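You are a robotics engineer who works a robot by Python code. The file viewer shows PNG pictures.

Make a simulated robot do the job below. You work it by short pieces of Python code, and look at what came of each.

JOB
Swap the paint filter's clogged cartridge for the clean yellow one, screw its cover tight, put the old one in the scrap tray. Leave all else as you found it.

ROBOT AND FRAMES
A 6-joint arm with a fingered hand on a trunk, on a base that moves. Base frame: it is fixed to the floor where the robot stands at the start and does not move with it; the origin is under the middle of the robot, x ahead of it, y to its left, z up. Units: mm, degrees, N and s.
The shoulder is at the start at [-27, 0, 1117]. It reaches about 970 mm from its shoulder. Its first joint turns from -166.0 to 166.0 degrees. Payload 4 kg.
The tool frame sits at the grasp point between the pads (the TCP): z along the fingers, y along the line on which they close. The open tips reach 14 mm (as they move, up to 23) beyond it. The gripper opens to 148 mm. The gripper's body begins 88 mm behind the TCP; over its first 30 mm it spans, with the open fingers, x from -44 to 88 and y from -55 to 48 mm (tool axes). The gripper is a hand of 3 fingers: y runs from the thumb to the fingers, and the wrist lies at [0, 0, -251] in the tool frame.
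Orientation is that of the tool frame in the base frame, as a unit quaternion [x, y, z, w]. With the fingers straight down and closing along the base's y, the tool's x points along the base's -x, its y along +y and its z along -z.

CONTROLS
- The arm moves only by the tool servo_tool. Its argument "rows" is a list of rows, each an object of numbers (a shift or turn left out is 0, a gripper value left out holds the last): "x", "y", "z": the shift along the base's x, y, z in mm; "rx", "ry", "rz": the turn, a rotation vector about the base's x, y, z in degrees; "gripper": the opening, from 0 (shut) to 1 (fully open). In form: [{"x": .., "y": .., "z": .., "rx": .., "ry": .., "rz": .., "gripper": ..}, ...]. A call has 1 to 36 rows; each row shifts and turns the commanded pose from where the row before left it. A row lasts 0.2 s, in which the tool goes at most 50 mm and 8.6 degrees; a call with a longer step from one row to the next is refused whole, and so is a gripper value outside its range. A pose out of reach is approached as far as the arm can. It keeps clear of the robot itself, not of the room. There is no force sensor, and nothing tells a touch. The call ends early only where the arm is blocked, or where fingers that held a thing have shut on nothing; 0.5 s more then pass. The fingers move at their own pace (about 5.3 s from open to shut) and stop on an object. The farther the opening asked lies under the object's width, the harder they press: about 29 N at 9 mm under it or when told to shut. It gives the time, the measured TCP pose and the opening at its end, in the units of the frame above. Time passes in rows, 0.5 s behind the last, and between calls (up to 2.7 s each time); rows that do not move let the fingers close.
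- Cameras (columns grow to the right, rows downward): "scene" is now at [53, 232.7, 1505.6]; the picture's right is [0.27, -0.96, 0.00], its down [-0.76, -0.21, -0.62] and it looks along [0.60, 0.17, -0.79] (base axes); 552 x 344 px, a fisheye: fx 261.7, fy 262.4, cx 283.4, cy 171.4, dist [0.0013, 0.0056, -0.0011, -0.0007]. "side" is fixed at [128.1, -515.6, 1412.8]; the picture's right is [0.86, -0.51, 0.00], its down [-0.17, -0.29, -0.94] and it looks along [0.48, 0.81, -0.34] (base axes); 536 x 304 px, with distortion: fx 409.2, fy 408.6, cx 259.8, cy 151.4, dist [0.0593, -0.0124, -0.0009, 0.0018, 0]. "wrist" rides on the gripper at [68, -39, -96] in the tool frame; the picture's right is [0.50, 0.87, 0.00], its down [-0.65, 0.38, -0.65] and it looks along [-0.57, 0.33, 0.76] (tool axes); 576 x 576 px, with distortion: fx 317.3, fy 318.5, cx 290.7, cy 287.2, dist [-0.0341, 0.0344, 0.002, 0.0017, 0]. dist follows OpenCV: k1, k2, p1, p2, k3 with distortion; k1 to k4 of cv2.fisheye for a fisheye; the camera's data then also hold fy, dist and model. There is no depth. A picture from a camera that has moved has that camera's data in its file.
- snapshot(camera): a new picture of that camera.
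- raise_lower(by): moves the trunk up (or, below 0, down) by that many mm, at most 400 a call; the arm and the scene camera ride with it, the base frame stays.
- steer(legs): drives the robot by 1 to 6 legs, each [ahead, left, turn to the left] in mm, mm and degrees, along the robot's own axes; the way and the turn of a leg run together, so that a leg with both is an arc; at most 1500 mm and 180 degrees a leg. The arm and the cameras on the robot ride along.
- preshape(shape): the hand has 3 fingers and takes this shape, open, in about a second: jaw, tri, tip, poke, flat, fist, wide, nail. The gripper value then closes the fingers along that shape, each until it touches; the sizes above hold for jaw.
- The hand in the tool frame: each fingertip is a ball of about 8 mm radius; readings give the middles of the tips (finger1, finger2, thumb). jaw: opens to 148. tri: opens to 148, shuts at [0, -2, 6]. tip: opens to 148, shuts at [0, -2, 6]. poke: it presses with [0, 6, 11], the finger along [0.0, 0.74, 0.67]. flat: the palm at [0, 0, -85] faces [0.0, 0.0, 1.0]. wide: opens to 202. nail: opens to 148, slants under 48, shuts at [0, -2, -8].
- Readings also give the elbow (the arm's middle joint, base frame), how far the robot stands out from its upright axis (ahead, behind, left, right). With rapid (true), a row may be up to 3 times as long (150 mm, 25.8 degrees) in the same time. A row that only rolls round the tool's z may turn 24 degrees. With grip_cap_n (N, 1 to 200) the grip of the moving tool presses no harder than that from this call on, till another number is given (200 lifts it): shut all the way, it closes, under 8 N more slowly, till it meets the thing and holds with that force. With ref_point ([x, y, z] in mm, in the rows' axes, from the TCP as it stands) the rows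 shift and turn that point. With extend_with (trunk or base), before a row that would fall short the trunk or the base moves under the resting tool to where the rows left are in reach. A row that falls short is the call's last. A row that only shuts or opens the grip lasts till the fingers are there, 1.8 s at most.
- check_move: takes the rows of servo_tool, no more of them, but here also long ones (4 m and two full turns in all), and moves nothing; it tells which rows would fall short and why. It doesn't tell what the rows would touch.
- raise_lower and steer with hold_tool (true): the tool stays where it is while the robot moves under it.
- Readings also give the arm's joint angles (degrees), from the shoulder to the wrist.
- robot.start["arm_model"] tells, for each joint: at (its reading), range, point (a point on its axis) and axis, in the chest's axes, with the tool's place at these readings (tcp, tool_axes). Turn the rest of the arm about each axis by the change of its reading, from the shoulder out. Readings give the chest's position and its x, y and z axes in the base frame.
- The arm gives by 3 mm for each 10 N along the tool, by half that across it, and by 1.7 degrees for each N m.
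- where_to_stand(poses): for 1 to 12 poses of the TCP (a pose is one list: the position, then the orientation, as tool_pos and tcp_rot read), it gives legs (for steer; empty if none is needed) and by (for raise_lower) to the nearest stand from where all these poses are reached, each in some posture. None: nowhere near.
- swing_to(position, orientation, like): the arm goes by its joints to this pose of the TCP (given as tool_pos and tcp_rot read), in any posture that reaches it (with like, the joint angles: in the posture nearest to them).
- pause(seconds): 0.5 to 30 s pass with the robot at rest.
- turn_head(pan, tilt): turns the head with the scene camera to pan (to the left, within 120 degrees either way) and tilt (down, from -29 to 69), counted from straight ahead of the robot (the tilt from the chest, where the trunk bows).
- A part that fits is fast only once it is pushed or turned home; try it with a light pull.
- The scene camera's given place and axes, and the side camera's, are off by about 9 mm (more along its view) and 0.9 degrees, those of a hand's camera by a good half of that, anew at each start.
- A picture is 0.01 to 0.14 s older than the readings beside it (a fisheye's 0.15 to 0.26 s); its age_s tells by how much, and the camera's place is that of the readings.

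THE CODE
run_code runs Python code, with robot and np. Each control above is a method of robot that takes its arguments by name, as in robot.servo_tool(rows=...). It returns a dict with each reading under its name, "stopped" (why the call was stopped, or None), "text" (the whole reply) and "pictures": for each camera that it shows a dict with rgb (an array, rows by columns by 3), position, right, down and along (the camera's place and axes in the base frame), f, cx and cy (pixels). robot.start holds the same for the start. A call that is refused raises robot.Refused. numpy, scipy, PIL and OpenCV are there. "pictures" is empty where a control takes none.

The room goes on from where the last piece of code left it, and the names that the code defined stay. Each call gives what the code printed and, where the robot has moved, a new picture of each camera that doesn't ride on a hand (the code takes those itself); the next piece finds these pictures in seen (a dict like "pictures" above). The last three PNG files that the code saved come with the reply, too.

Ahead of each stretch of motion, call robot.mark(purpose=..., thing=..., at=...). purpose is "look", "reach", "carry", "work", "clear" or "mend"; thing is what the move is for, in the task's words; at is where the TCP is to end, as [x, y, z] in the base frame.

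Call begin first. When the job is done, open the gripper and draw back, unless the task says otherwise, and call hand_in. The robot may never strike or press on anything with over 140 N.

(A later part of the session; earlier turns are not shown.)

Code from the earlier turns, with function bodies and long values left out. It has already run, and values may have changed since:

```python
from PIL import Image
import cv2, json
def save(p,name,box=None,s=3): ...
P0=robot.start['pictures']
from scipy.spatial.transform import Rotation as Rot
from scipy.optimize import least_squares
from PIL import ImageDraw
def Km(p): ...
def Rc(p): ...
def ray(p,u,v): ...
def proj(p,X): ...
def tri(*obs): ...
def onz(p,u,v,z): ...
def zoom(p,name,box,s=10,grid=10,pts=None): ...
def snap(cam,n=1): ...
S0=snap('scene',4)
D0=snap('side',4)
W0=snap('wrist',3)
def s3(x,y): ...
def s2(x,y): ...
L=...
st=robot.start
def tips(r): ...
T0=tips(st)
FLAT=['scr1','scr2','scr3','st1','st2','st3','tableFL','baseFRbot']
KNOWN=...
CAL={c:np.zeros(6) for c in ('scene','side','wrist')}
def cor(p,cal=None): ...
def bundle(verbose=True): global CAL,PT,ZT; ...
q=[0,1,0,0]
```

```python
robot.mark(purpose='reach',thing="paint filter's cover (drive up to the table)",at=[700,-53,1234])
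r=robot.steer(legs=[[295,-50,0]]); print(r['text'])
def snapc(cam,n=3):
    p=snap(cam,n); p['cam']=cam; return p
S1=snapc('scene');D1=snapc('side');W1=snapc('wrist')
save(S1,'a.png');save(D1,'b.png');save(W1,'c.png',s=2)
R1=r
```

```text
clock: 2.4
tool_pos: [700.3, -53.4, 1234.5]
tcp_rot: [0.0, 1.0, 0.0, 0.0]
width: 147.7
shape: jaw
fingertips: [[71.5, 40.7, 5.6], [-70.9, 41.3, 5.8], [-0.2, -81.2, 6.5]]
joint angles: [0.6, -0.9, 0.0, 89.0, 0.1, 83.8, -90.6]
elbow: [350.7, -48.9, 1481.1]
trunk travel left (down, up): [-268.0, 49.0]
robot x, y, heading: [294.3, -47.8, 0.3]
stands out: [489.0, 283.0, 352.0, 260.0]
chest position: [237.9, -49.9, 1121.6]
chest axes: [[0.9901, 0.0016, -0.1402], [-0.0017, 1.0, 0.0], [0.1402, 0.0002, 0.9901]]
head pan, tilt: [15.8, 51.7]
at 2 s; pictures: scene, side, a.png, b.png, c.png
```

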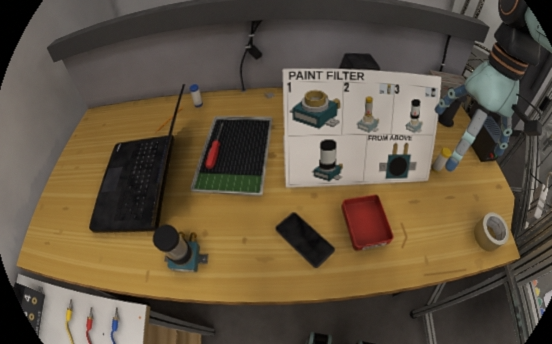

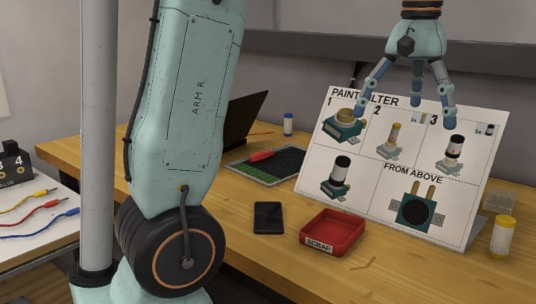

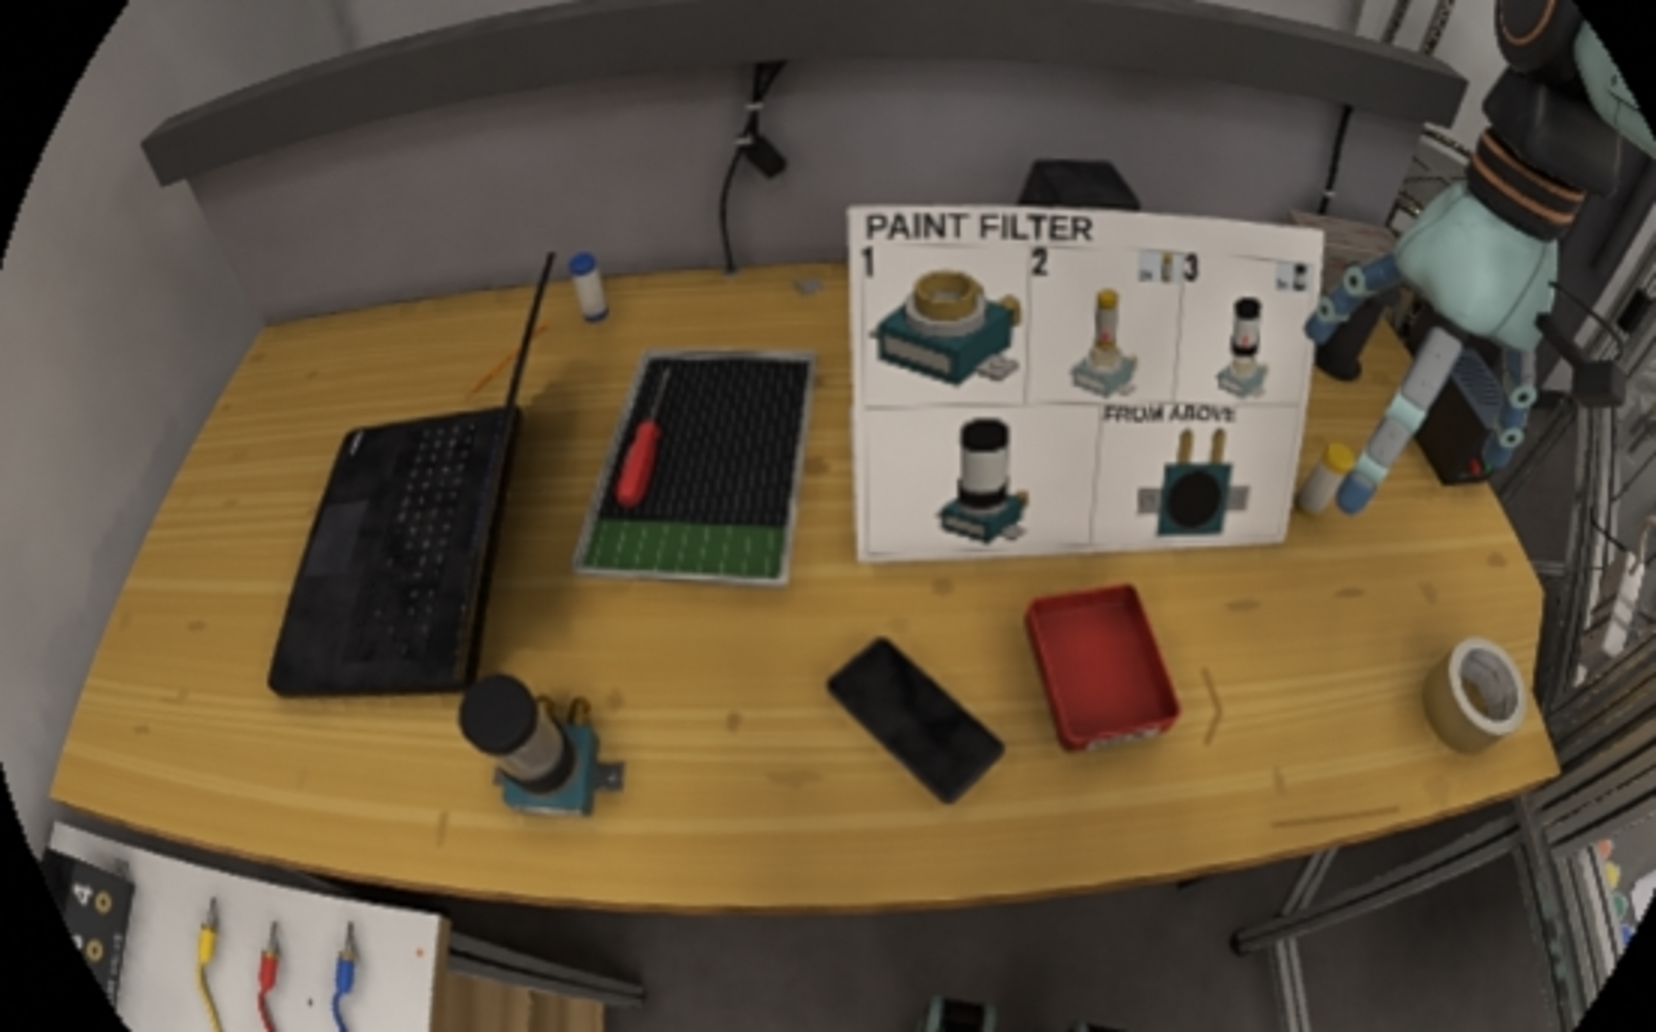

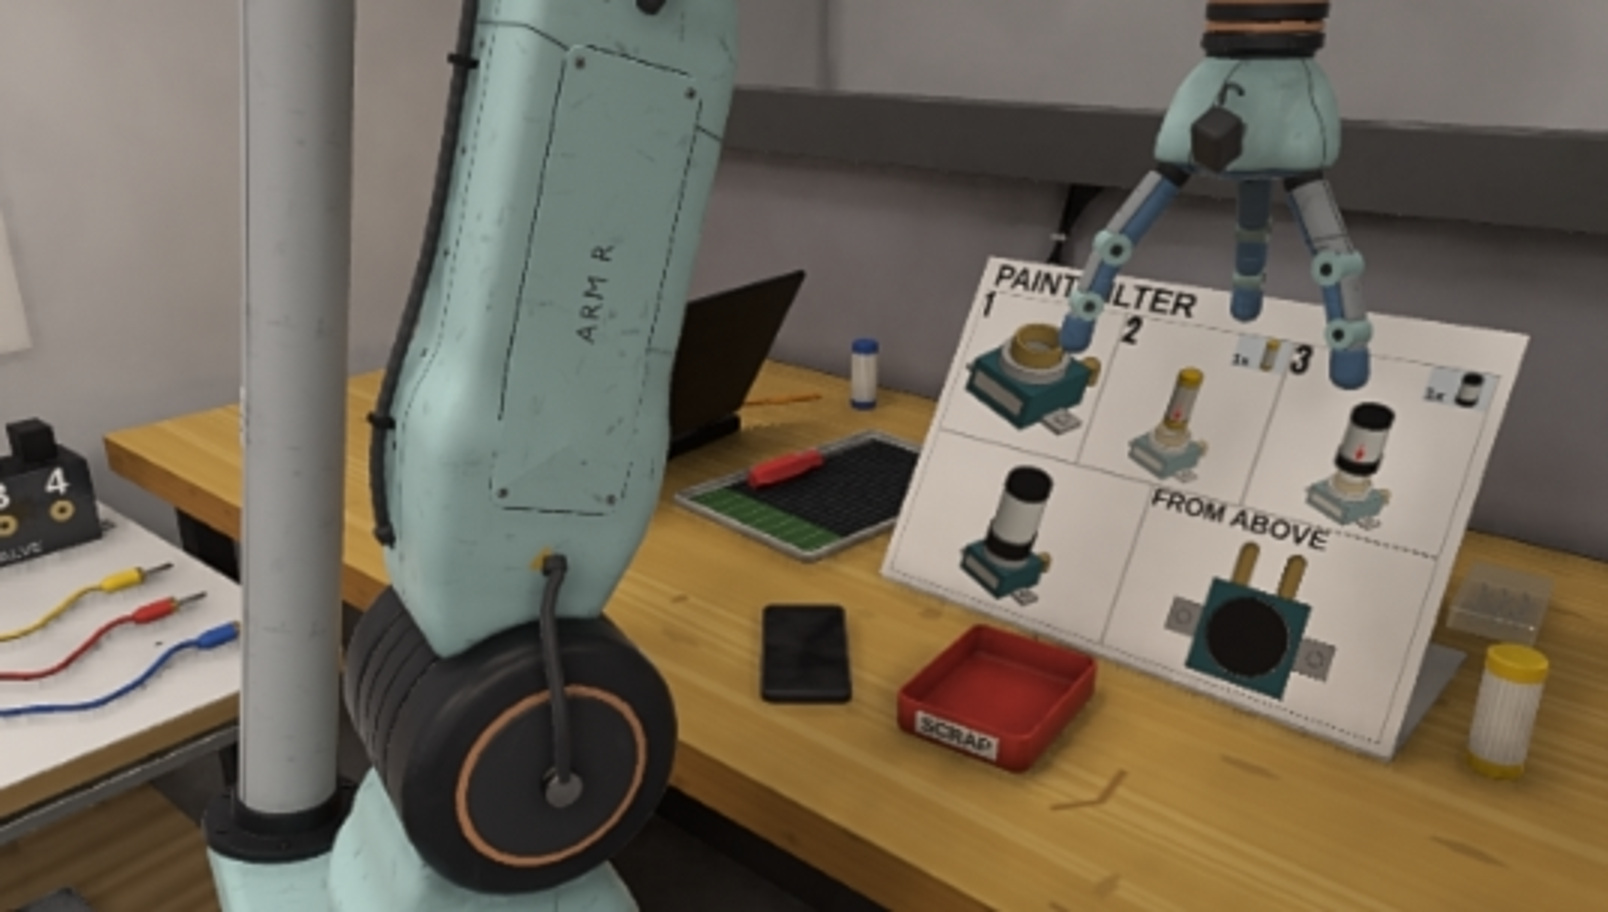

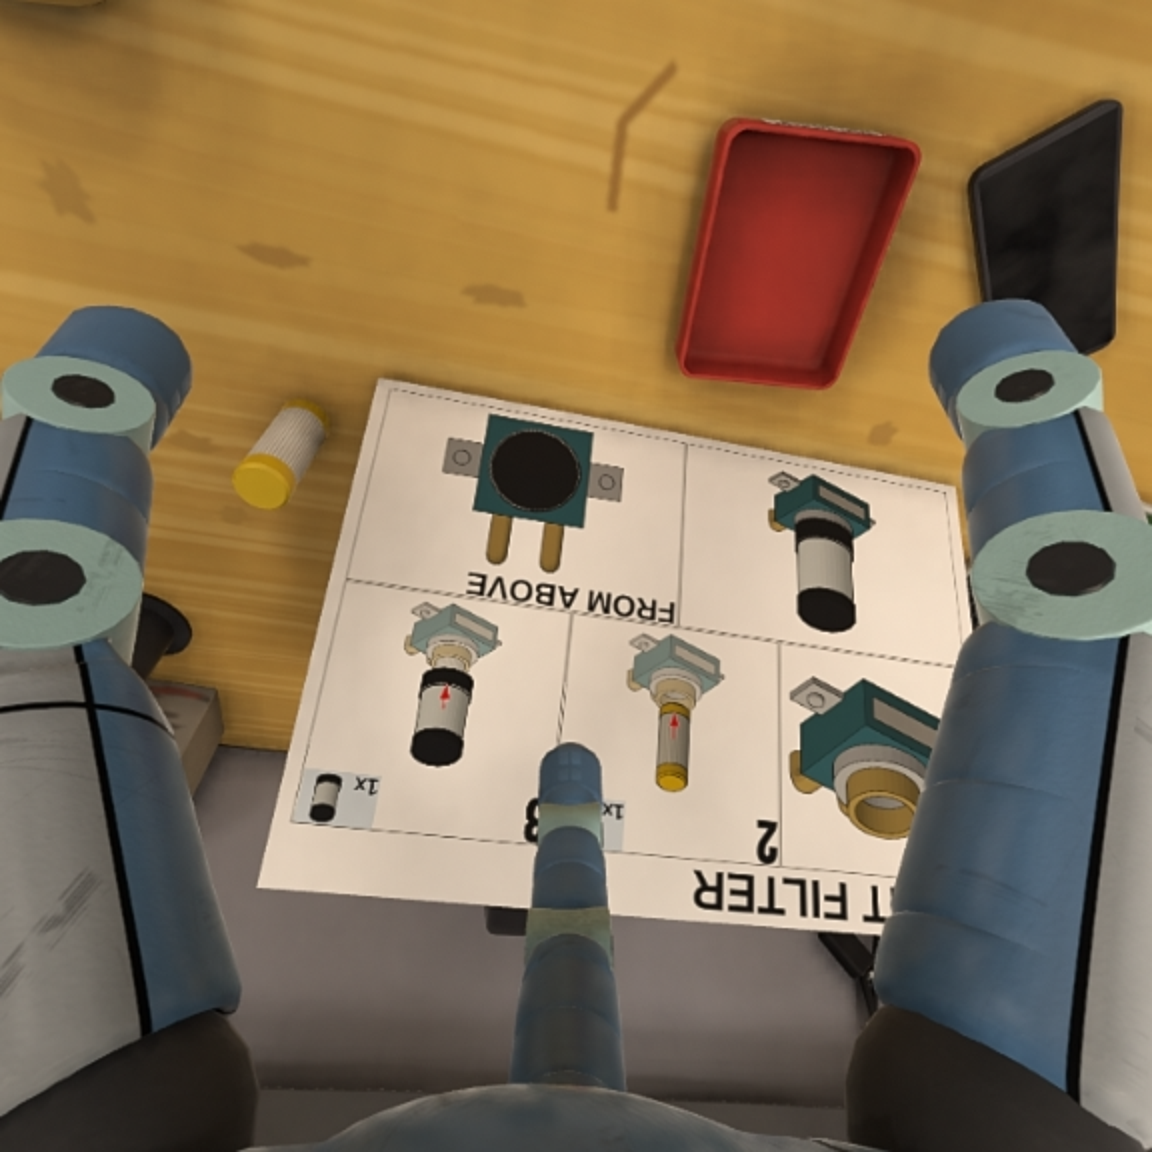

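```python
def add(k,*o):
    L.setdefault(k,[]).extend(o)
add('sheetBL',(S1,*s3(859,560)),(W1,*s2(955,487)))
add('sheetBR',(S1,*s3(1285,540)),(W1,*s2(379,379)))
add('sheetTL',(S1,*s3(848,207)))
add('sheetTR',(S1,*s3(1324,230)),(W1,*s2(257,887)))
add('matFR',(S1,*s3(786,584))); add('matFL',(S1,*s3(575,573)))
add('boltR',(S1,*s3(612,776)))
add('bluetop',(S1,*s3(583,262)))
add('tableFL',(S1,*s3(52,795)))
add('whiteTableCorner',(S1,*s3(442,915)))
add('scr1',(S1,*s3(1206,672)),(W1,*s2(612,209)))
add('scr2',(S1,*s3(1218,711)),(W1,*s2(622,122)))
add('scr3',(S1,*s3(1207,741)),(W1,*s2(674,65)))
add('st1',(S1,*s3(943,586)),(W1,*s2(882,433)))
add('st2',(S1,*s3(1242,605)),(W1,*s2(493,295)))
add('st3',(S1,*s3(734,720)))
add('st4',(S1,*s3(1350,593)),(W1,*s2(273,255)),(D0,*s3(1470,851)))
add('covertop',(S1,*s3(495,711)))
L.pop('yellowbot')
add('yellowtop',(S1,*s3(1340,455)),(W1,*s2(261,483)),(D0,505.3,218))
add('lapTopFar',(S1,*s3(552,254)),(D1,*s3(803,270)),(S0,*s3(724,119)))
add('lapHingeNear',(S1,*s3(468,692)),(S0,*s3(655,449)))
T1=tips(R1)
KNOWN+=[(D1,*s3(1076,336),T1[0]),(D1,*s3(1245,307),T1[1]),(D1,*s3(1350,372),T1[2])]
bundle()
print('lap top near', onz(cor(S0),*s3(720,282),PT['lapTopFar'][2]))
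def cm(rows):
    r=robot.check_move(rows=rows); print(r['text'])
cm([dict(x=-250,y=508,z=-100,rz=-100),dict(z=-90)])
cm([dict(x=-250,y=508,z=-70,rz=0),dict(z=-120)])
cm([dict(x=199,y=-98,z=-150,rz=0),dict(z=-80)])
```

```text
{'scene': array([ 2.85,  1.55, -6.14,  1.24,  0.57, -0.25]), 'side': array([-0.15,  0.58, -0.51,  0.51, -0.37,  0.19]), 'wrist': array([ 5.77, -1.62, -2.32,  0.26, -0.14, -0.5 ])} ZT 927.4 1.3 cost 34.09607041367893
sheetBL [714.5 285.2 932.4] [1.6 1.7 1.9] [0.4, 0.5, 0.3, 0.2, 0.3]
sheetBR [ 845.2 -115.9  933.6] [1.7 1.4 1.9] [0.3, 0.2, 0.1, 0.6, 0.3]
sheetTL [ 855.6  331.9 1194. ] [2.4 1.9 1.9] [0.2, 0.4, 0.3, 0.0]
sheetTR [ 987.9  -68.8 1194.8] [2.4 1.3 1.6] [0.3, 0.6, 0.3, 0.2]
matFR [672.  339.  933.2] [2.  2.  2.3] [0.4, 0.2, 0.6, 0.3]
matFL [627.8 526.6 937.8] [2.1 2.6 2.6] [0.2, 0.8, 0.2, 0.5]
covertop [ 451.9  460.2 1056.3] [1.7 2.  2. ] [0.1, 0.2, 0.1]
boltR [465.2 415.1 932. ] [1.8 2.  2.2] [0.1, 0.1, 0.1]
baseFRbot [432.  420.5 927.4] [1.9 2.3 1.3] [0.2, 0.4]
bluetop [ 976.5  692.8 1010.4] [5.1 5.5 3.8] [0.1, 0.2, 0.2]
tableFL [ 156.1 1047.1  927.4] [2.5 5.1 1.3] [0.1, 1.0, 0.4]
whiteTableCorner [299.9 552.  843.7] [2.1 2.5 2.7] [0.1, 0.2, 0.1]
scr1 [686.  -33.8 927.4] [1.4 1.4 1.3] [0.1, 0.2, 0.1, 1.3, 0.4]
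scr2 [649.2 -50.1 927.3] [1.3 1.4 1.3] [0.2, 0.3, 0.2, 0.3, 0.3]
scr3 [617.2 -40.  927.4] [1.4 1.4 1.3] [0.2, 0.3, 0.6, 0.7, 0.2]
st1 [710.9 207.3 927.4] [1.5 1.6 1.3] [0.2, 0.7, 0.3, 0.1, 0.1]
st2 [761.8 -71.8 927.4] [1.4 1.4 1.3] [0.3, 0.4, 0.3, 0.4, 0.4]
st3 [542.  339.9 927.4] [1.6 1.8 1.3] [0.3, 0.2, 0.2, 0.2]
labTL [588.2  65.2 951.2] [1.8 1.6 1.9] [0.4, 0.5, 0.4]
labTR [612.7   8.9 952.2] [1.7 1.5 1.7] [0.8, 0.1, 0.2]
labBL [587.4  64.8 934.5] [1.7 1.6 1.9] [0.4, 0.1, 0.2]
labBR [611.8   8.3 935.9] [1.7 1.5 1.8] [0.1, 0.0, 0.1]
st4 [ 805.2 -194.7  927.3] [1.5 1.5 1.8] [0.4, 0.0, 0.2]
yellowtop [ 899.  -151.  1012.7] [1.8 1.4 1.9] [0.6, 0.3, 0.2]
lapTopFar [ 829.3  606.8 1133. ] [3.5 3.2 3. ] [0.3, 0.5, 0.2]
lapHingeNear [484.8 562.2 944.5] [2.7 3.2 4.6] [0.2, 0.3]
[array([ 1.4, -0.8]), array([0.8, 0.1]), array([-1.9,  0.9]), array([-0.1, -0.6]), array([-0.4, -0.1]), array([0.1, 0.4]), array([0.2, 0.1]), array([-1. ,  0.2])]
lap top near [ 521.4  479.1 1133. ]
would fall short: row 1, 2 (row 1: the arm would meet the robot's body; short by 163.0 mm and 28.0 degrees; another posture of the arm reaches the last pose; with extend_with the robot looks for a place from which the rows are in reach)
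fingertips at the last pose, as now bent (base frame): [[502.0, 518.0, 1038.0], [478.0, 378.0, 1038.0], [369.0, 469.0, 1038.0]]
would fall short: row 1, 2 (row 1: the arm would meet the robot's body; short by 159.0 mm and 0.0 degrees; another posture of the arm reaches the last pose; with extend_with the robot looks for a place from which the rows are in reach)
fingertips at the last pose, as now bent (base frame): [[379.0, 496.0, 1038.0], [521.0, 496.0, 1038.0], [450.0, 373.0, 1038.0]]
every row is in reach
fingertips at the last pose, as now bent (base frame): [[828.0, -110.0, 998.0], [970.0, -110.0, 998.0], [899.0, -233.0, 998.0]]
at 2 s; pictures: scene, side
```

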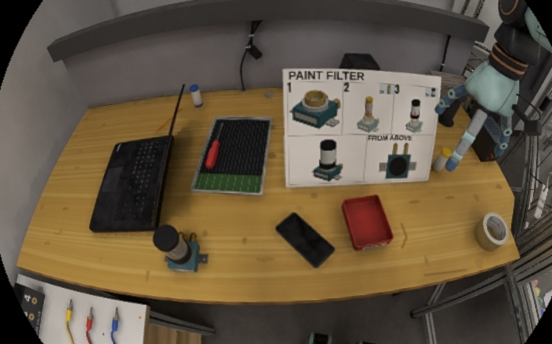

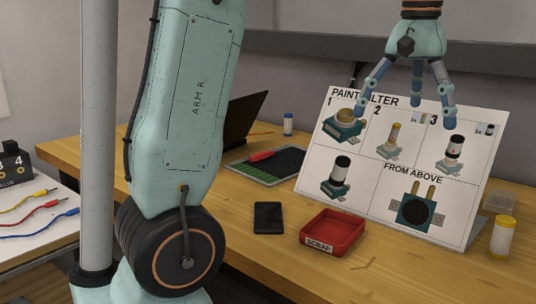

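```python
robot.mark(purpose='reach',thing="paint filter's cover",at=[648,151,1234])
r=robot.steer(legs=[[0,0,30]]); print(r['text']); R2=r
S2=snapc('scene');D2=snapc('side');W2=snapc('wrist')
save(S2,'a.png');save(D2,'b.png');save(W2,'c.png',s=2)
p=np.array(r['tool_pos'])
def dd(a,b,**k): 
    d=np.array(b)-np.array(a); return dict(x=float(d[0]),y=float(d[1]),z=float(d[2]),**k)
cm([dd(p,[452,460,1200],rz=-190),dict(z=-160),dict(rz=145),dict(rz=145),dict(z=140)])
cm([dd(p,[899,-151,1100]),dict(z=-100)])
```

```text
clock: 4.3
tool_pos: [647.7, 149.5, 1234.6]
tcp_rot: [-0.26, 0.966, 0.0, 0.0]
width: 147.7
shape: jaw
fingertips: [[71.5, 40.7, 5.6], [-70.9, 41.3, 5.8], [-0.2, -81.2, 6.5]]
joint angles: [0.5, -0.9, 0.0, 89.0, 0.0, 83.8, -90.5]
elbow: [347.8, -22.3, 1483.4]
trunk travel left (down, up): [-268.0, 49.0]
robot x, y, heading: [293.5, -51.2, 30.0]
stands out: [488.0, 283.0, 352.0, 260.0]
chest position: [246.1, -78.0, 1121.9]
chest axes: [[0.8565, 0.4969, -0.1398], [-0.5019, 0.865, -0.0001], [0.1209, 0.0703, 0.9902]]
head pan, tilt: [15.8, 51.7]
every row is in reach
fingertips at the last pose, as now bent (base frame): [[466.0, 380.0, 1173.0], [374.0, 489.0, 1173.0], [514.0, 514.0, 1174.0]]
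every row is in reach
fingertips at the last pose, as now bent (base frame): [[816.0, -150.0, 993.0], [939.0, -79.0, 993.0], [940.0, -221.0, 994.0]]
at 4 s; pictures: scene, side, a.png, b.png, c.png
```

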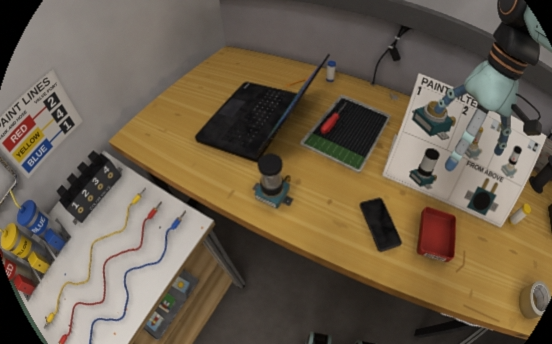

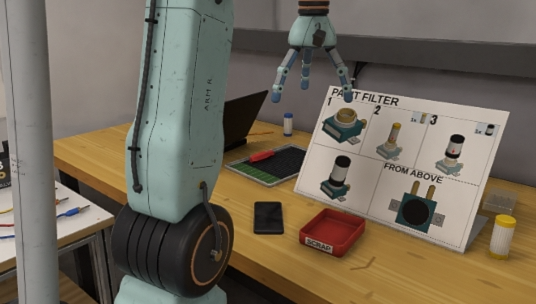

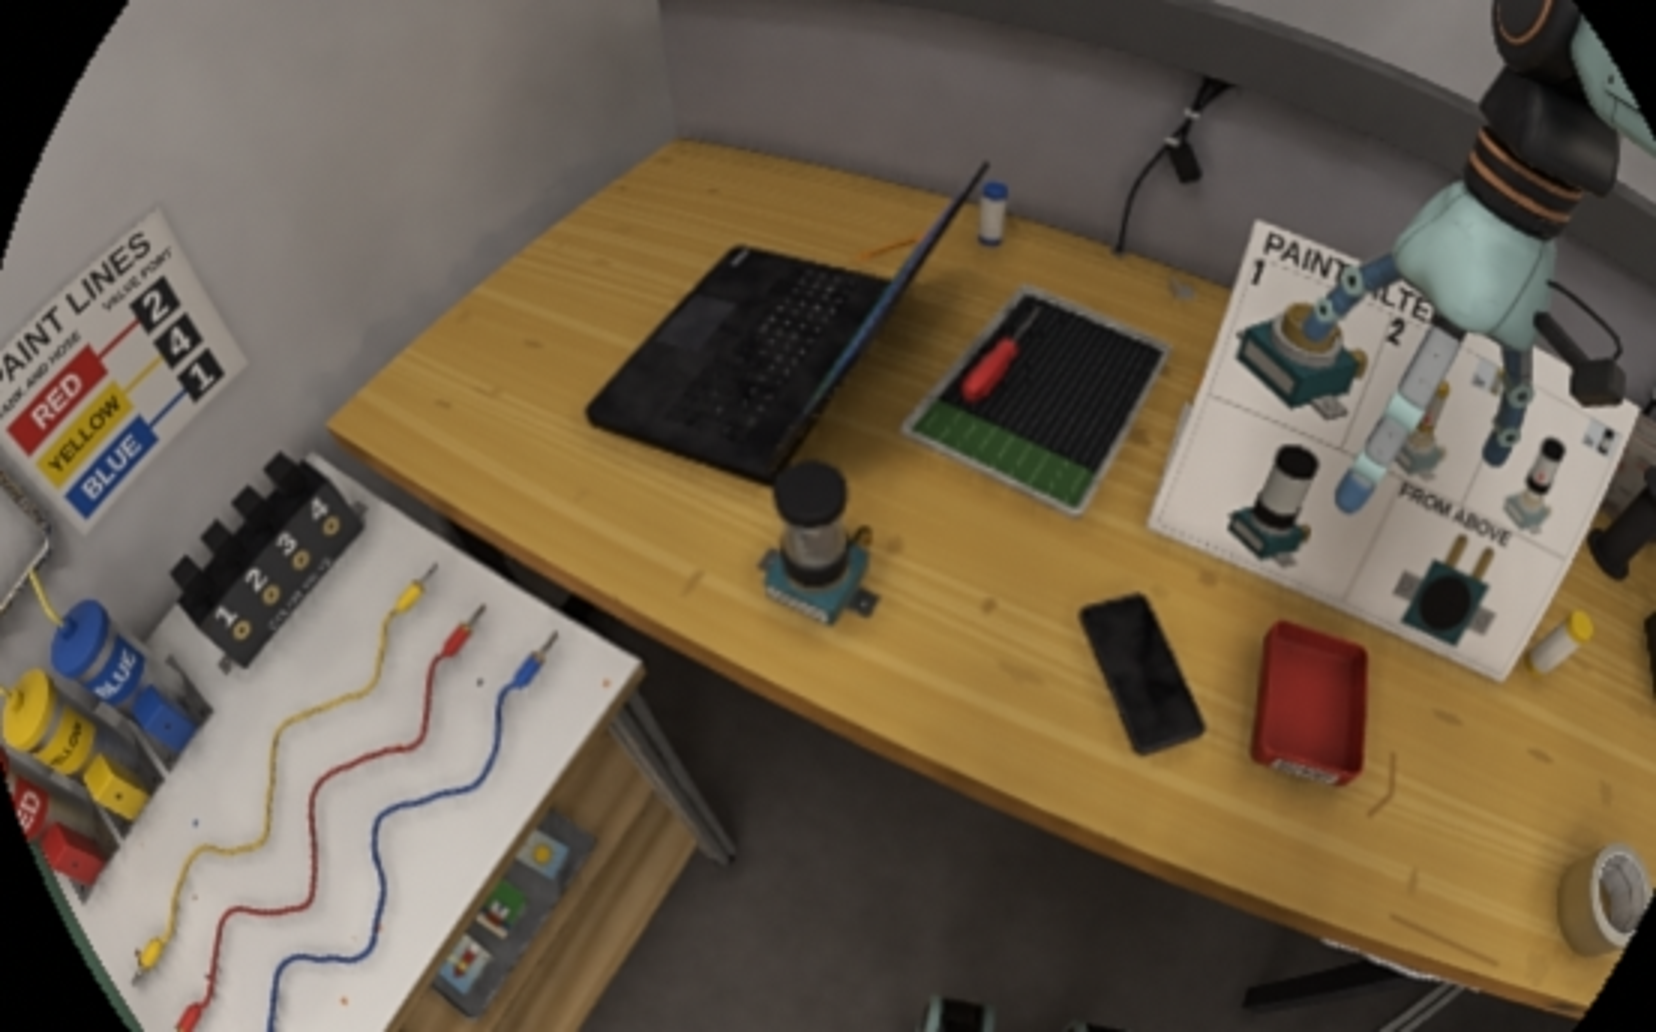

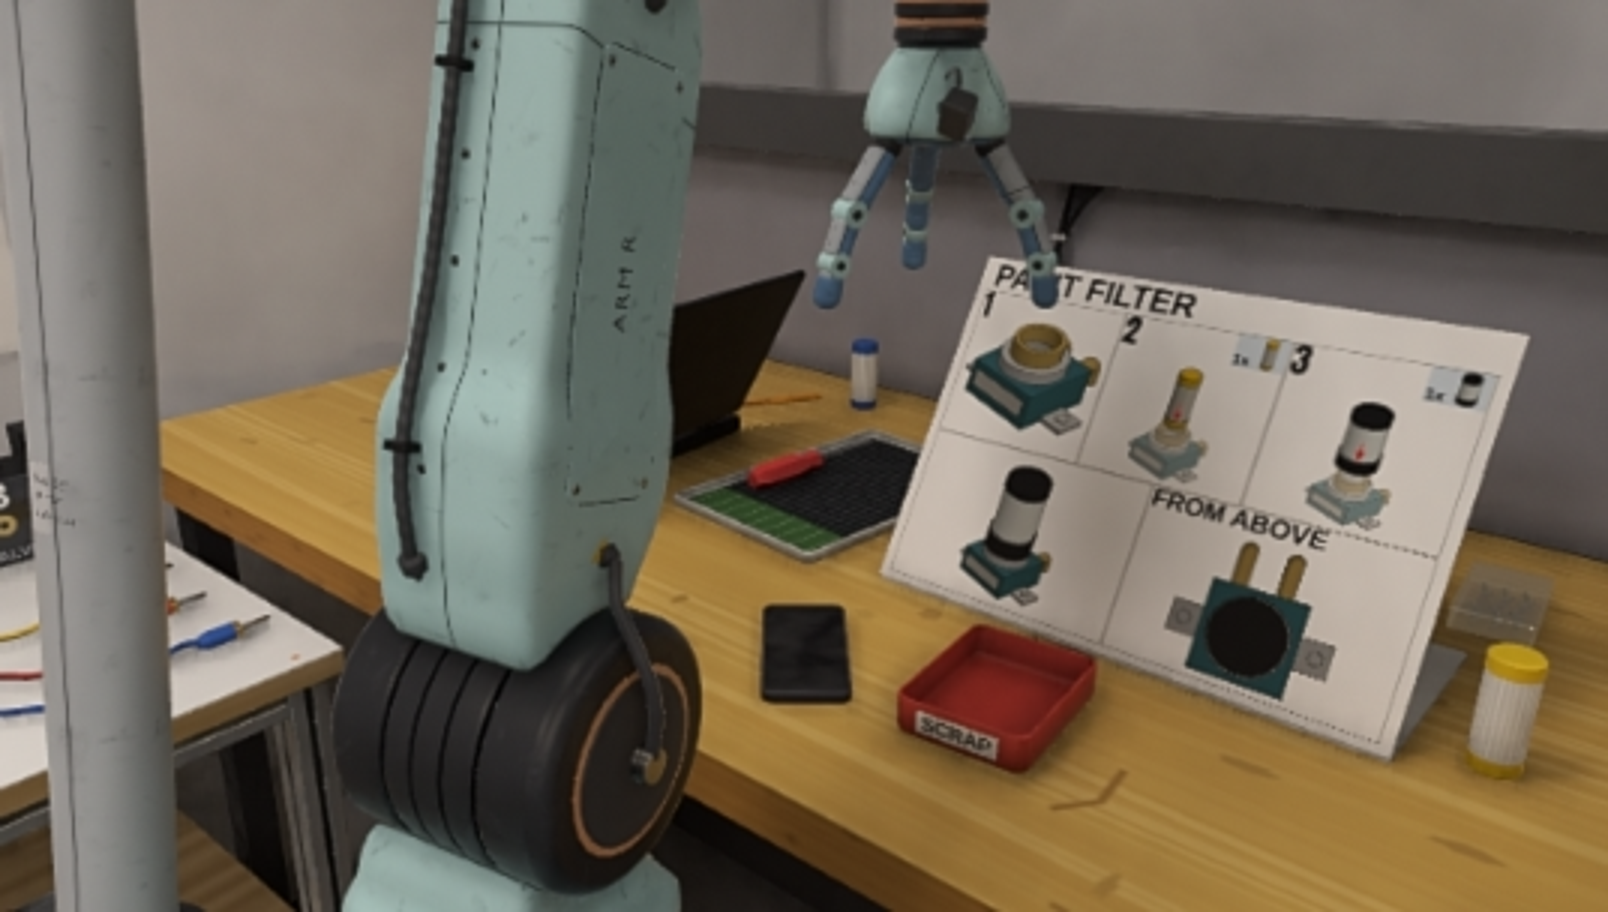

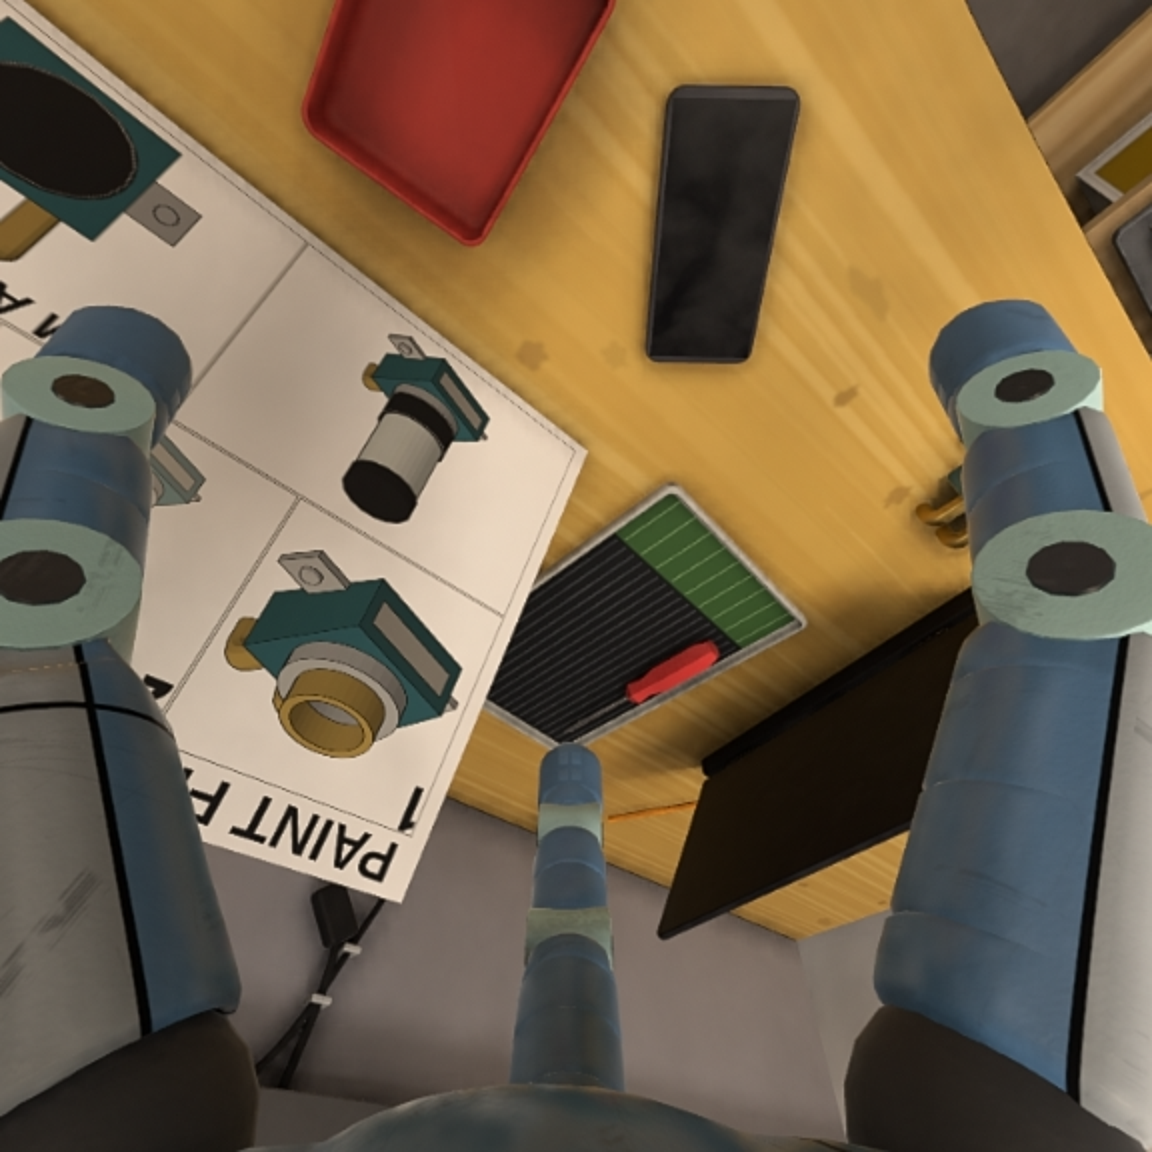

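```python
add('sheetBL',(S2,*s3(1149,523)),(W2,*s2(586,452)))
add('sheetBR',(S2,*s3(1505,678)))
add('sheetTL',(S2,*s3(1256,220)),(W2,*s2(402,902)))
add('matFR',(S2,*s3(1079,516)),(W2,*s2(673,483))); add('matFL',(S2,*s3(903,428)),(W2,*s2(807,623)))
add('boltR',(S2,*s3(864,602))); add('bluetop',(S2,*s3(995,188))); add('tableFL',(S2,*s3(327,424))); add('whiteTableCorner',(S2,*s3(642,662)))
add('st1',(S2,*s3(1208,578)),(W2,*s2(533,353))); add('st3',(S2,*s3(989,604)),(W2,*s2(846,396))); add('st2',(S2,*s3(1446,716))); add('st4',(S2,*s3(1540,755)))
add('covertop',(S2,*s3(810,488))); add('yellowtop',(S2,*s3(1582,625)))
add('lapTopFar',(S2,*s3(988,162)),(W2,*s2(661,936)))
T2=tips(R2)
KNOWN+=[(D2,*s3(828,296),T2[0]),(D2,*s3(914,258),T2[1]),(D2,*s3(1045,294),T2[2])]
def yaw(r):
    R=Rot.from_quat(r['tcp_rot']).as_matrix(); return np.degrees(np.arctan2(-R[0,1],R[1,1]))
def tilt(r):
    R=Rot.from_quat(r['tcp_rot']).as_matrix(); return np.degrees(R[:2,2]).round(2)
CMD=np.array(list(R2['tool_pos'])+[yaw(R2)]); print(CMD)
def circ(P):
    A=np.c_[2*P[:,:2],np.ones(len(P))]; s=np.linalg.lstsq(A,(P[:,:2]**2).sum(1),rcond=None)[0]; return s[:2],np.sqrt(s[2]+s[0]**2+s[1]**2)
LOG=[]
def rep(r):
    y=yaw(r); y=CMD[3]+((y-CMD[3]+180)%360-180)
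    c,rad=circ(tips(r)); LOG.append((CMD.copy(),{k:v for k,v in r.items() if k!='pictures'}))
    print('stopped',r['stopped'],'| t',r['clock'],'cmd',CMD.round(1),'pos',r['tool_pos'],'yaw %.1f'%y,'err',(np.r_[r['tool_pos'],y]-CMD).round(1),'tilt',tilt(r),'w',r['width'])
    print('   tips',r['fingertips'],'centre',c.round(1),'rad %.1f'%rad,'q',r['joint angles'])
def mkrows(wps,v=45,w=8.3,smooth=0,ease=True):
    # wps: list of [x,y,z,yaw]; polyline from CMD, corners rounded, eased ends
    P=np.array([CMD]+[np.array(a,float) for a in wps])
    seg=[max(np.linalg.norm(b[:3]-a[:3])/v,abs(b[3]-a[3])/w,1e-6) for a,b in zip(P[:-1],P[1:])]
    s=np.r_[0,np.cumsum(seg)]; n=max(1,int(np.ceil(s[-1]-1e-9)))
    t=np.linspace(0,s[-1],n+1); Q=np.array([np.interp(t,s,P[:,i]) for i in range(4)]).T
    D=np.diff(Q,axis=0)
    if ease:
        k=np.array([.5,.5]) if not smooth else np.array([1,1,1])/3
        D=np.array([np.convolve(D[:,i],k) for i in range(4)]).T
    return D
def run(D,g=None,**kw):
    global CMD,LAST
    rows=[]
    for i,d in enumerate(D):
        row={k:float(x) for k,x in zip(('x','y','z','rz'),d) if abs(x)>1e-9}
        gi=g[i] if isinstance(g,(list,np.ndarray)) else g
        if gi is not None: row['gripper']=float(gi)/148
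        if not row: row={'x':0}
        rows.append(row)
    r=robot.servo_tool(rows=rows,**kw); CMD=CMD+np.sum(D,0); LAST=r; rep(r)
    if r['stopped'] or 'short' in r['text']: print(r['text'])
    return r
def go(wps,g=None,v=45,w=8.3,smooth=0,ease=True,**kw): return run(mkrows(wps,v,w,smooth,ease),g,**kw)
robot.mark(purpose='reach',thing="paint filter's cover",at=[452,460,1042])
r=go([[462,432,1205,-62]],g=78); print(r['text'])
S3=snapc('scene');D3=snapc('side');W3=snapc('wrist');R3=r
save(S3,'a.png');save(W3,'c.png',s=2)
```

```text
[ 647.7         149.5        1234.6          30.12846789]
stopped None | t 7.5 cmd [ 462.  432. 1205.  -62.] pos [459.9, 432.3, 1202.6] yaw -62.0 err [-2.1  0.3 -2.4 -0. ] tilt [-0.02 -0.26] w 78.4
   tips [[40.7, 22.8, 5.6], [-41.3, 23.0, 5.4], [0.4, -47.1, 6.5]] centre [460.  431.9] rad 47.0 q [-42.8, 17.4, 0.0, 71.5, -5.5, 85.4, 45.2]
clock: 7.5
tool_pos: [459.9, 432.3, 1202.6]
tcp_rot: [0.515, 0.857, -0.002, 0.001]
width: 78.4
shape: jaw
fingertips: [[40.7, 22.8, 5.6], [-41.3, 23.0, 5.4], [0.4, -47.1, 6.5]]
joint angles: [-42.8, 17.4, 0.0, 71.5, -5.5, 85.4, 45.2]
elbow: [355.4, 100.1, 1444.9]
joints allow a turn about the tool's z of: [120.0, -210.0]
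trunk travel left (down, up): [-268.0, 49.0]
robot x, y, heading: [293.5, -51.3, 30.0]
stands out: [441.0, 283.0, 430.0, 260.0]
chest position: [246.1, -78.5, 1121.9]
chest axes: [[0.8563, 0.4973, -0.1396], [-0.5022, 0.8648, 0.0002], [0.1209, 0.0699, 0.9902]]
head pan, tilt: [15.8, 51.7]
at 7 s; pictures: scene, side, a.png, c.png
```

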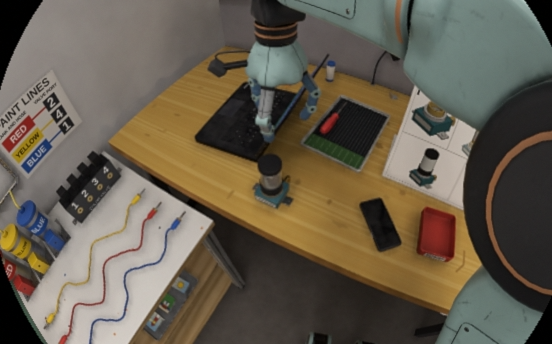

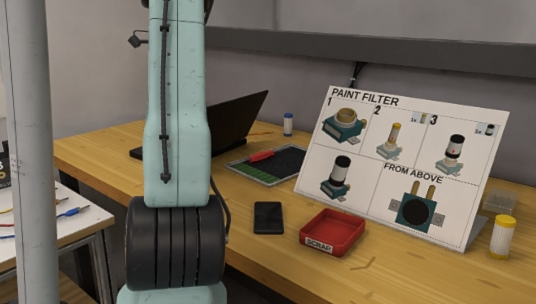

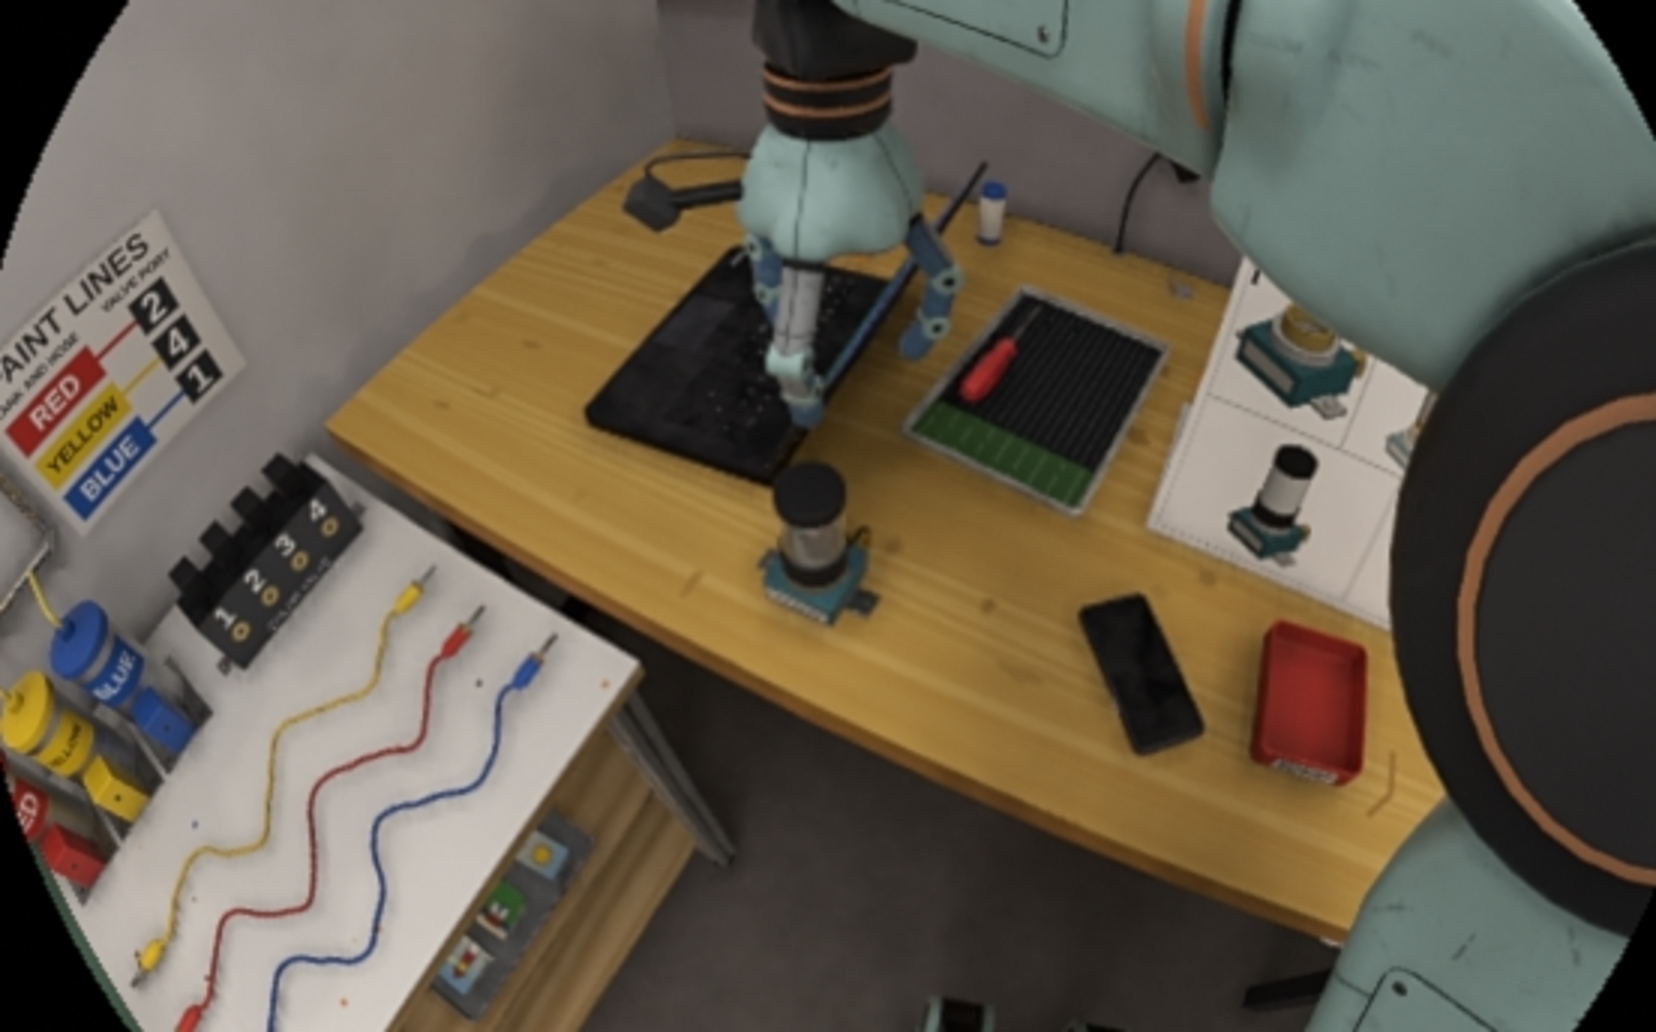

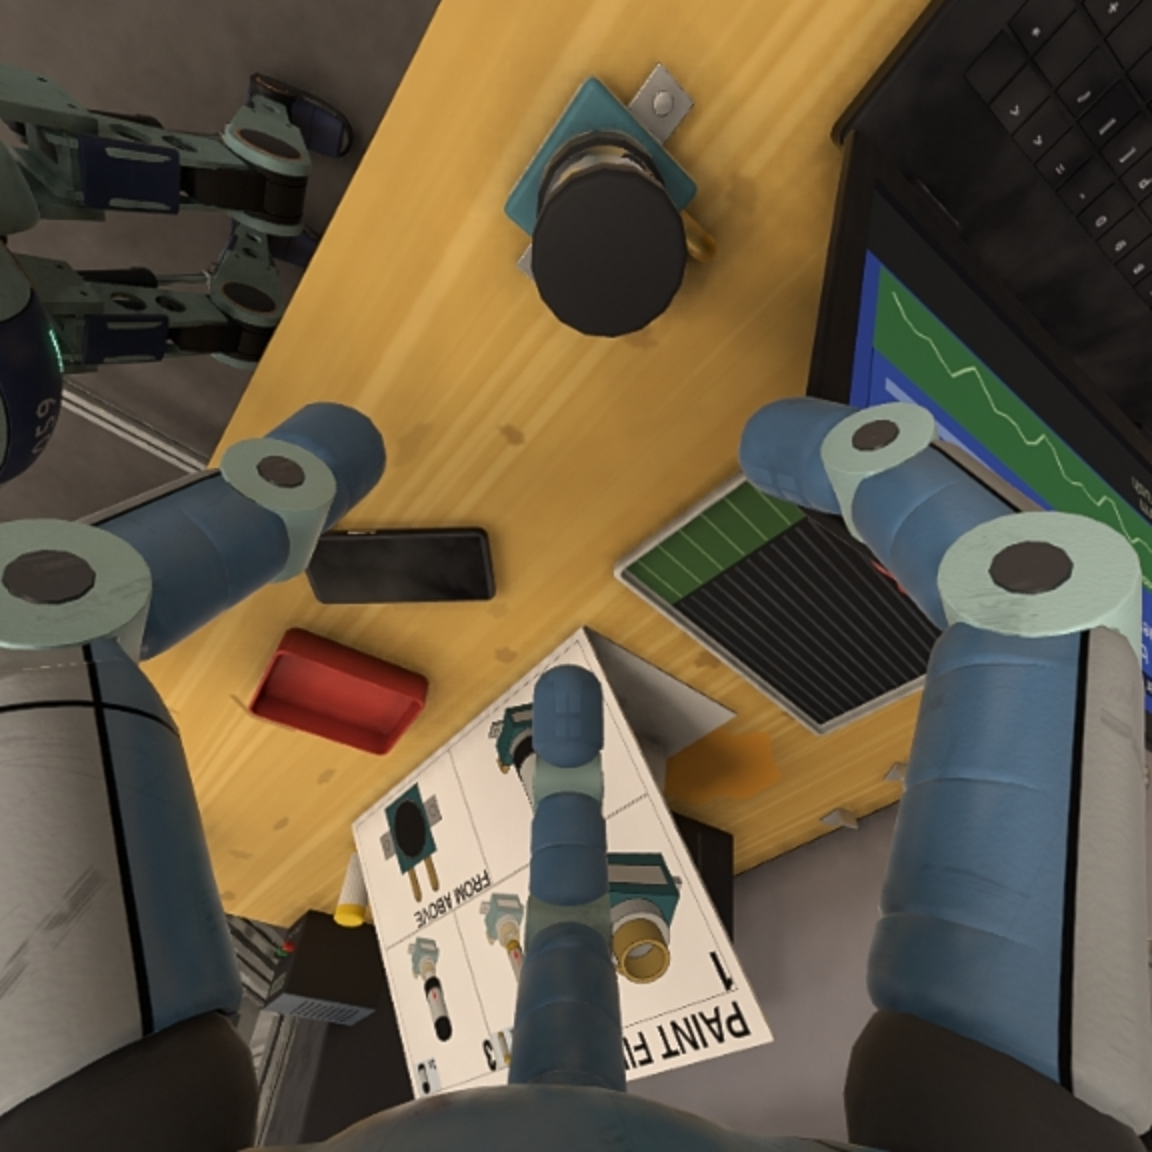

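```python
add('sheetBL',(W3,*s2(583,627))); add('sheetBR',(W3,*s2(353,823))); add('sheetTL',(W3,*s2(773,1039)))
add('matFR',(W3,*s2(613,570))); add('st1',(W3,*s2(506,655))); add('st3',(W3,*s2(512,434))); add('st2',(W3,*s2(326,776))); add('st4',(W3,*s2(281,823)))
add('yellowtop',(W3,*s2(348,917)))
T3=tips(R3)
KNOWN+=[(S3,*s3(913,347),T3[1]),(S3,*s3(807,412),T3[2])]
bundle()
zoom(W3,'a.png',(240,20,440,220),6); zoom(S0,'b.png',(200,30,260,160),9); zoom(D0,'c.png',(160,80,280,175),10)
```

```text
{'scene': array([ 4.8 ,  2.24, -8.42,  1.32,  0.61, -0.26]), 'side': array([ 0.28,  0.68, -3.16,  0.5 , -0.3 ,  0.13]), 'wrist': array([ 4.88, -3.89, -5.18,  0.29, -0.18, -0.47])} ZT 928.9 0.9 cost 57.91808233285149
sheetBL [711.4 282.5 933.9] [0.5 0.6 1.2] [0.6, 0.5, 0.3, 0.1, 0.2, 1.0, 0.2, 0.2]
sheetBR [ 842.5 -118.   934.6] [0.9 0.6 1.3] [0.3, 0.2, 0.2, 0.5, 0.2, 1.0, 0.5]
sheetTL [ 852.3  329.3 1194.9] [0.7 0.7 1. ] [0.2, 0.5, 0.5, 0.2, 0.4, 0.1, 0.3]
sheetTR [ 985.7  -70.9 1195.4] [2.1 0.7 1.3] [0.2, 0.8, 0.3, 0.3]
matFR [668.5 335.9 936.2] [0.6 0.6 1.2] [0.5, 0.2, 1.0, 0.2, 0.3, 0.3, 0.4]
matFL [626.1 525.5 938.9] [0.9 1.5 1.7] [0.3, 0.7, 0.5, 0.8, 0.7, 0.7]
covertop [ 449.9  458.1 1057.6] [1.1 1.4 1.7] [0.3, 0.2, 0.2, 0.3]
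boltR [462.8 413.  933.2] [1.1 1.3 1.9] [0.1, 0.1, 0.2, 0.0]
baseFRbot [429.5 418.2 928.9] [1.2 1.5 0.9] [0.2, 0.5]
bluetop [ 974.2  691.7 1011.2] [3.8 3.9 2.7] [0.1, 0.2, 0.2, 0.2]
tableFL [ 153.6 1045.6  928.8] [1.5 3.  0.9] [0.2, 0.9, 0.3, 0.3]
whiteTableCorner [297.4 549.5 845.5] [1.1 1.8 2.3] [0.0, 0.2, 0.0, 0.1]
scr1 [683.3 -36.1 928.8] [0.6 0.6 0.9] [0.1, 0.2, 0.2, 1.2, 0.4]
scr2 [646.5 -52.4 928.7] [0.6 0.6 0.9] [0.1, 0.4, 0.4, 0.3, 0.4]
scr3 [614.6 -42.3 928.8] [0.6 0.6 0.9] [0.3, 0.3, 0.7, 0.7, 0.2]
st1 [707.6 204.6 928.9] [0.6 0.6 0.9] [0.4, 0.7, 0.2, 0.3, 0.4, 0.2, 1.2, 0.4]
st2 [758.9 -74.1 928.9] [0.7 0.6 0.9] [0.4, 0.4, 0.3, 0.6, 0.6, 0.2, 0.5]
st3 [538.7 336.7 929. ] [0.5 0.5 0.9] [0.5, 0.2, 0.1, 0.6, 0.4, 0.4, 0.3]
labTL [585.6  63.  952.2] [1.4 1.  1.7] [0.5, 0.4, 0.4]
labTR [610.3   6.8 953.1] [1.3 0.8 1.5] [0.7, 0.0, 0.3]
labBL [584.9  62.6 935.5] [1.3 0.9 1.7] [0.4, 0.2, 0.2]
labBR [609.3   6.2 936.9] [1.3 0.8 1.6] [0.2, 0.1, 0.0]
st4 [ 802.1 -196.9  929. ] [0.9 0.7 1.3] [0.5, 0.3, 0.1, 0.3, 0.5]
yellowtop [ 896.5 -153.2 1013.2] [1.  0.7 1.3] [0.7, 0.2, 0.3, 0.4, 0.4]
lapTopFar [ 827.6  604.5 1133.9] [1.5 2.  1.4] [0.4, 0.4, 0.4, 0.4, 0.1]
lapHingeNear [482.5 560.2 945.2] [2.3 2.9 4.4] [0.2, 0.3]
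[array([-0.1, -1.6]), array([-0.4, -0.5]), array([-3.1,  0.2]), array([ 0.4, -0.4]), array([-0.3, -0.1]), array([-0. ,  0.4]), array([-0. ,  0.1]), array([-1.5,  0.1]), array([ 1. , -0.3]), array([ 0.5, -0. ]), array([-0.1,  0.5]), array([ 0.6, -0. ]), array([ 1.3, -0.2])]
at 7 s; pictures: a.png, b.png, c.png
```

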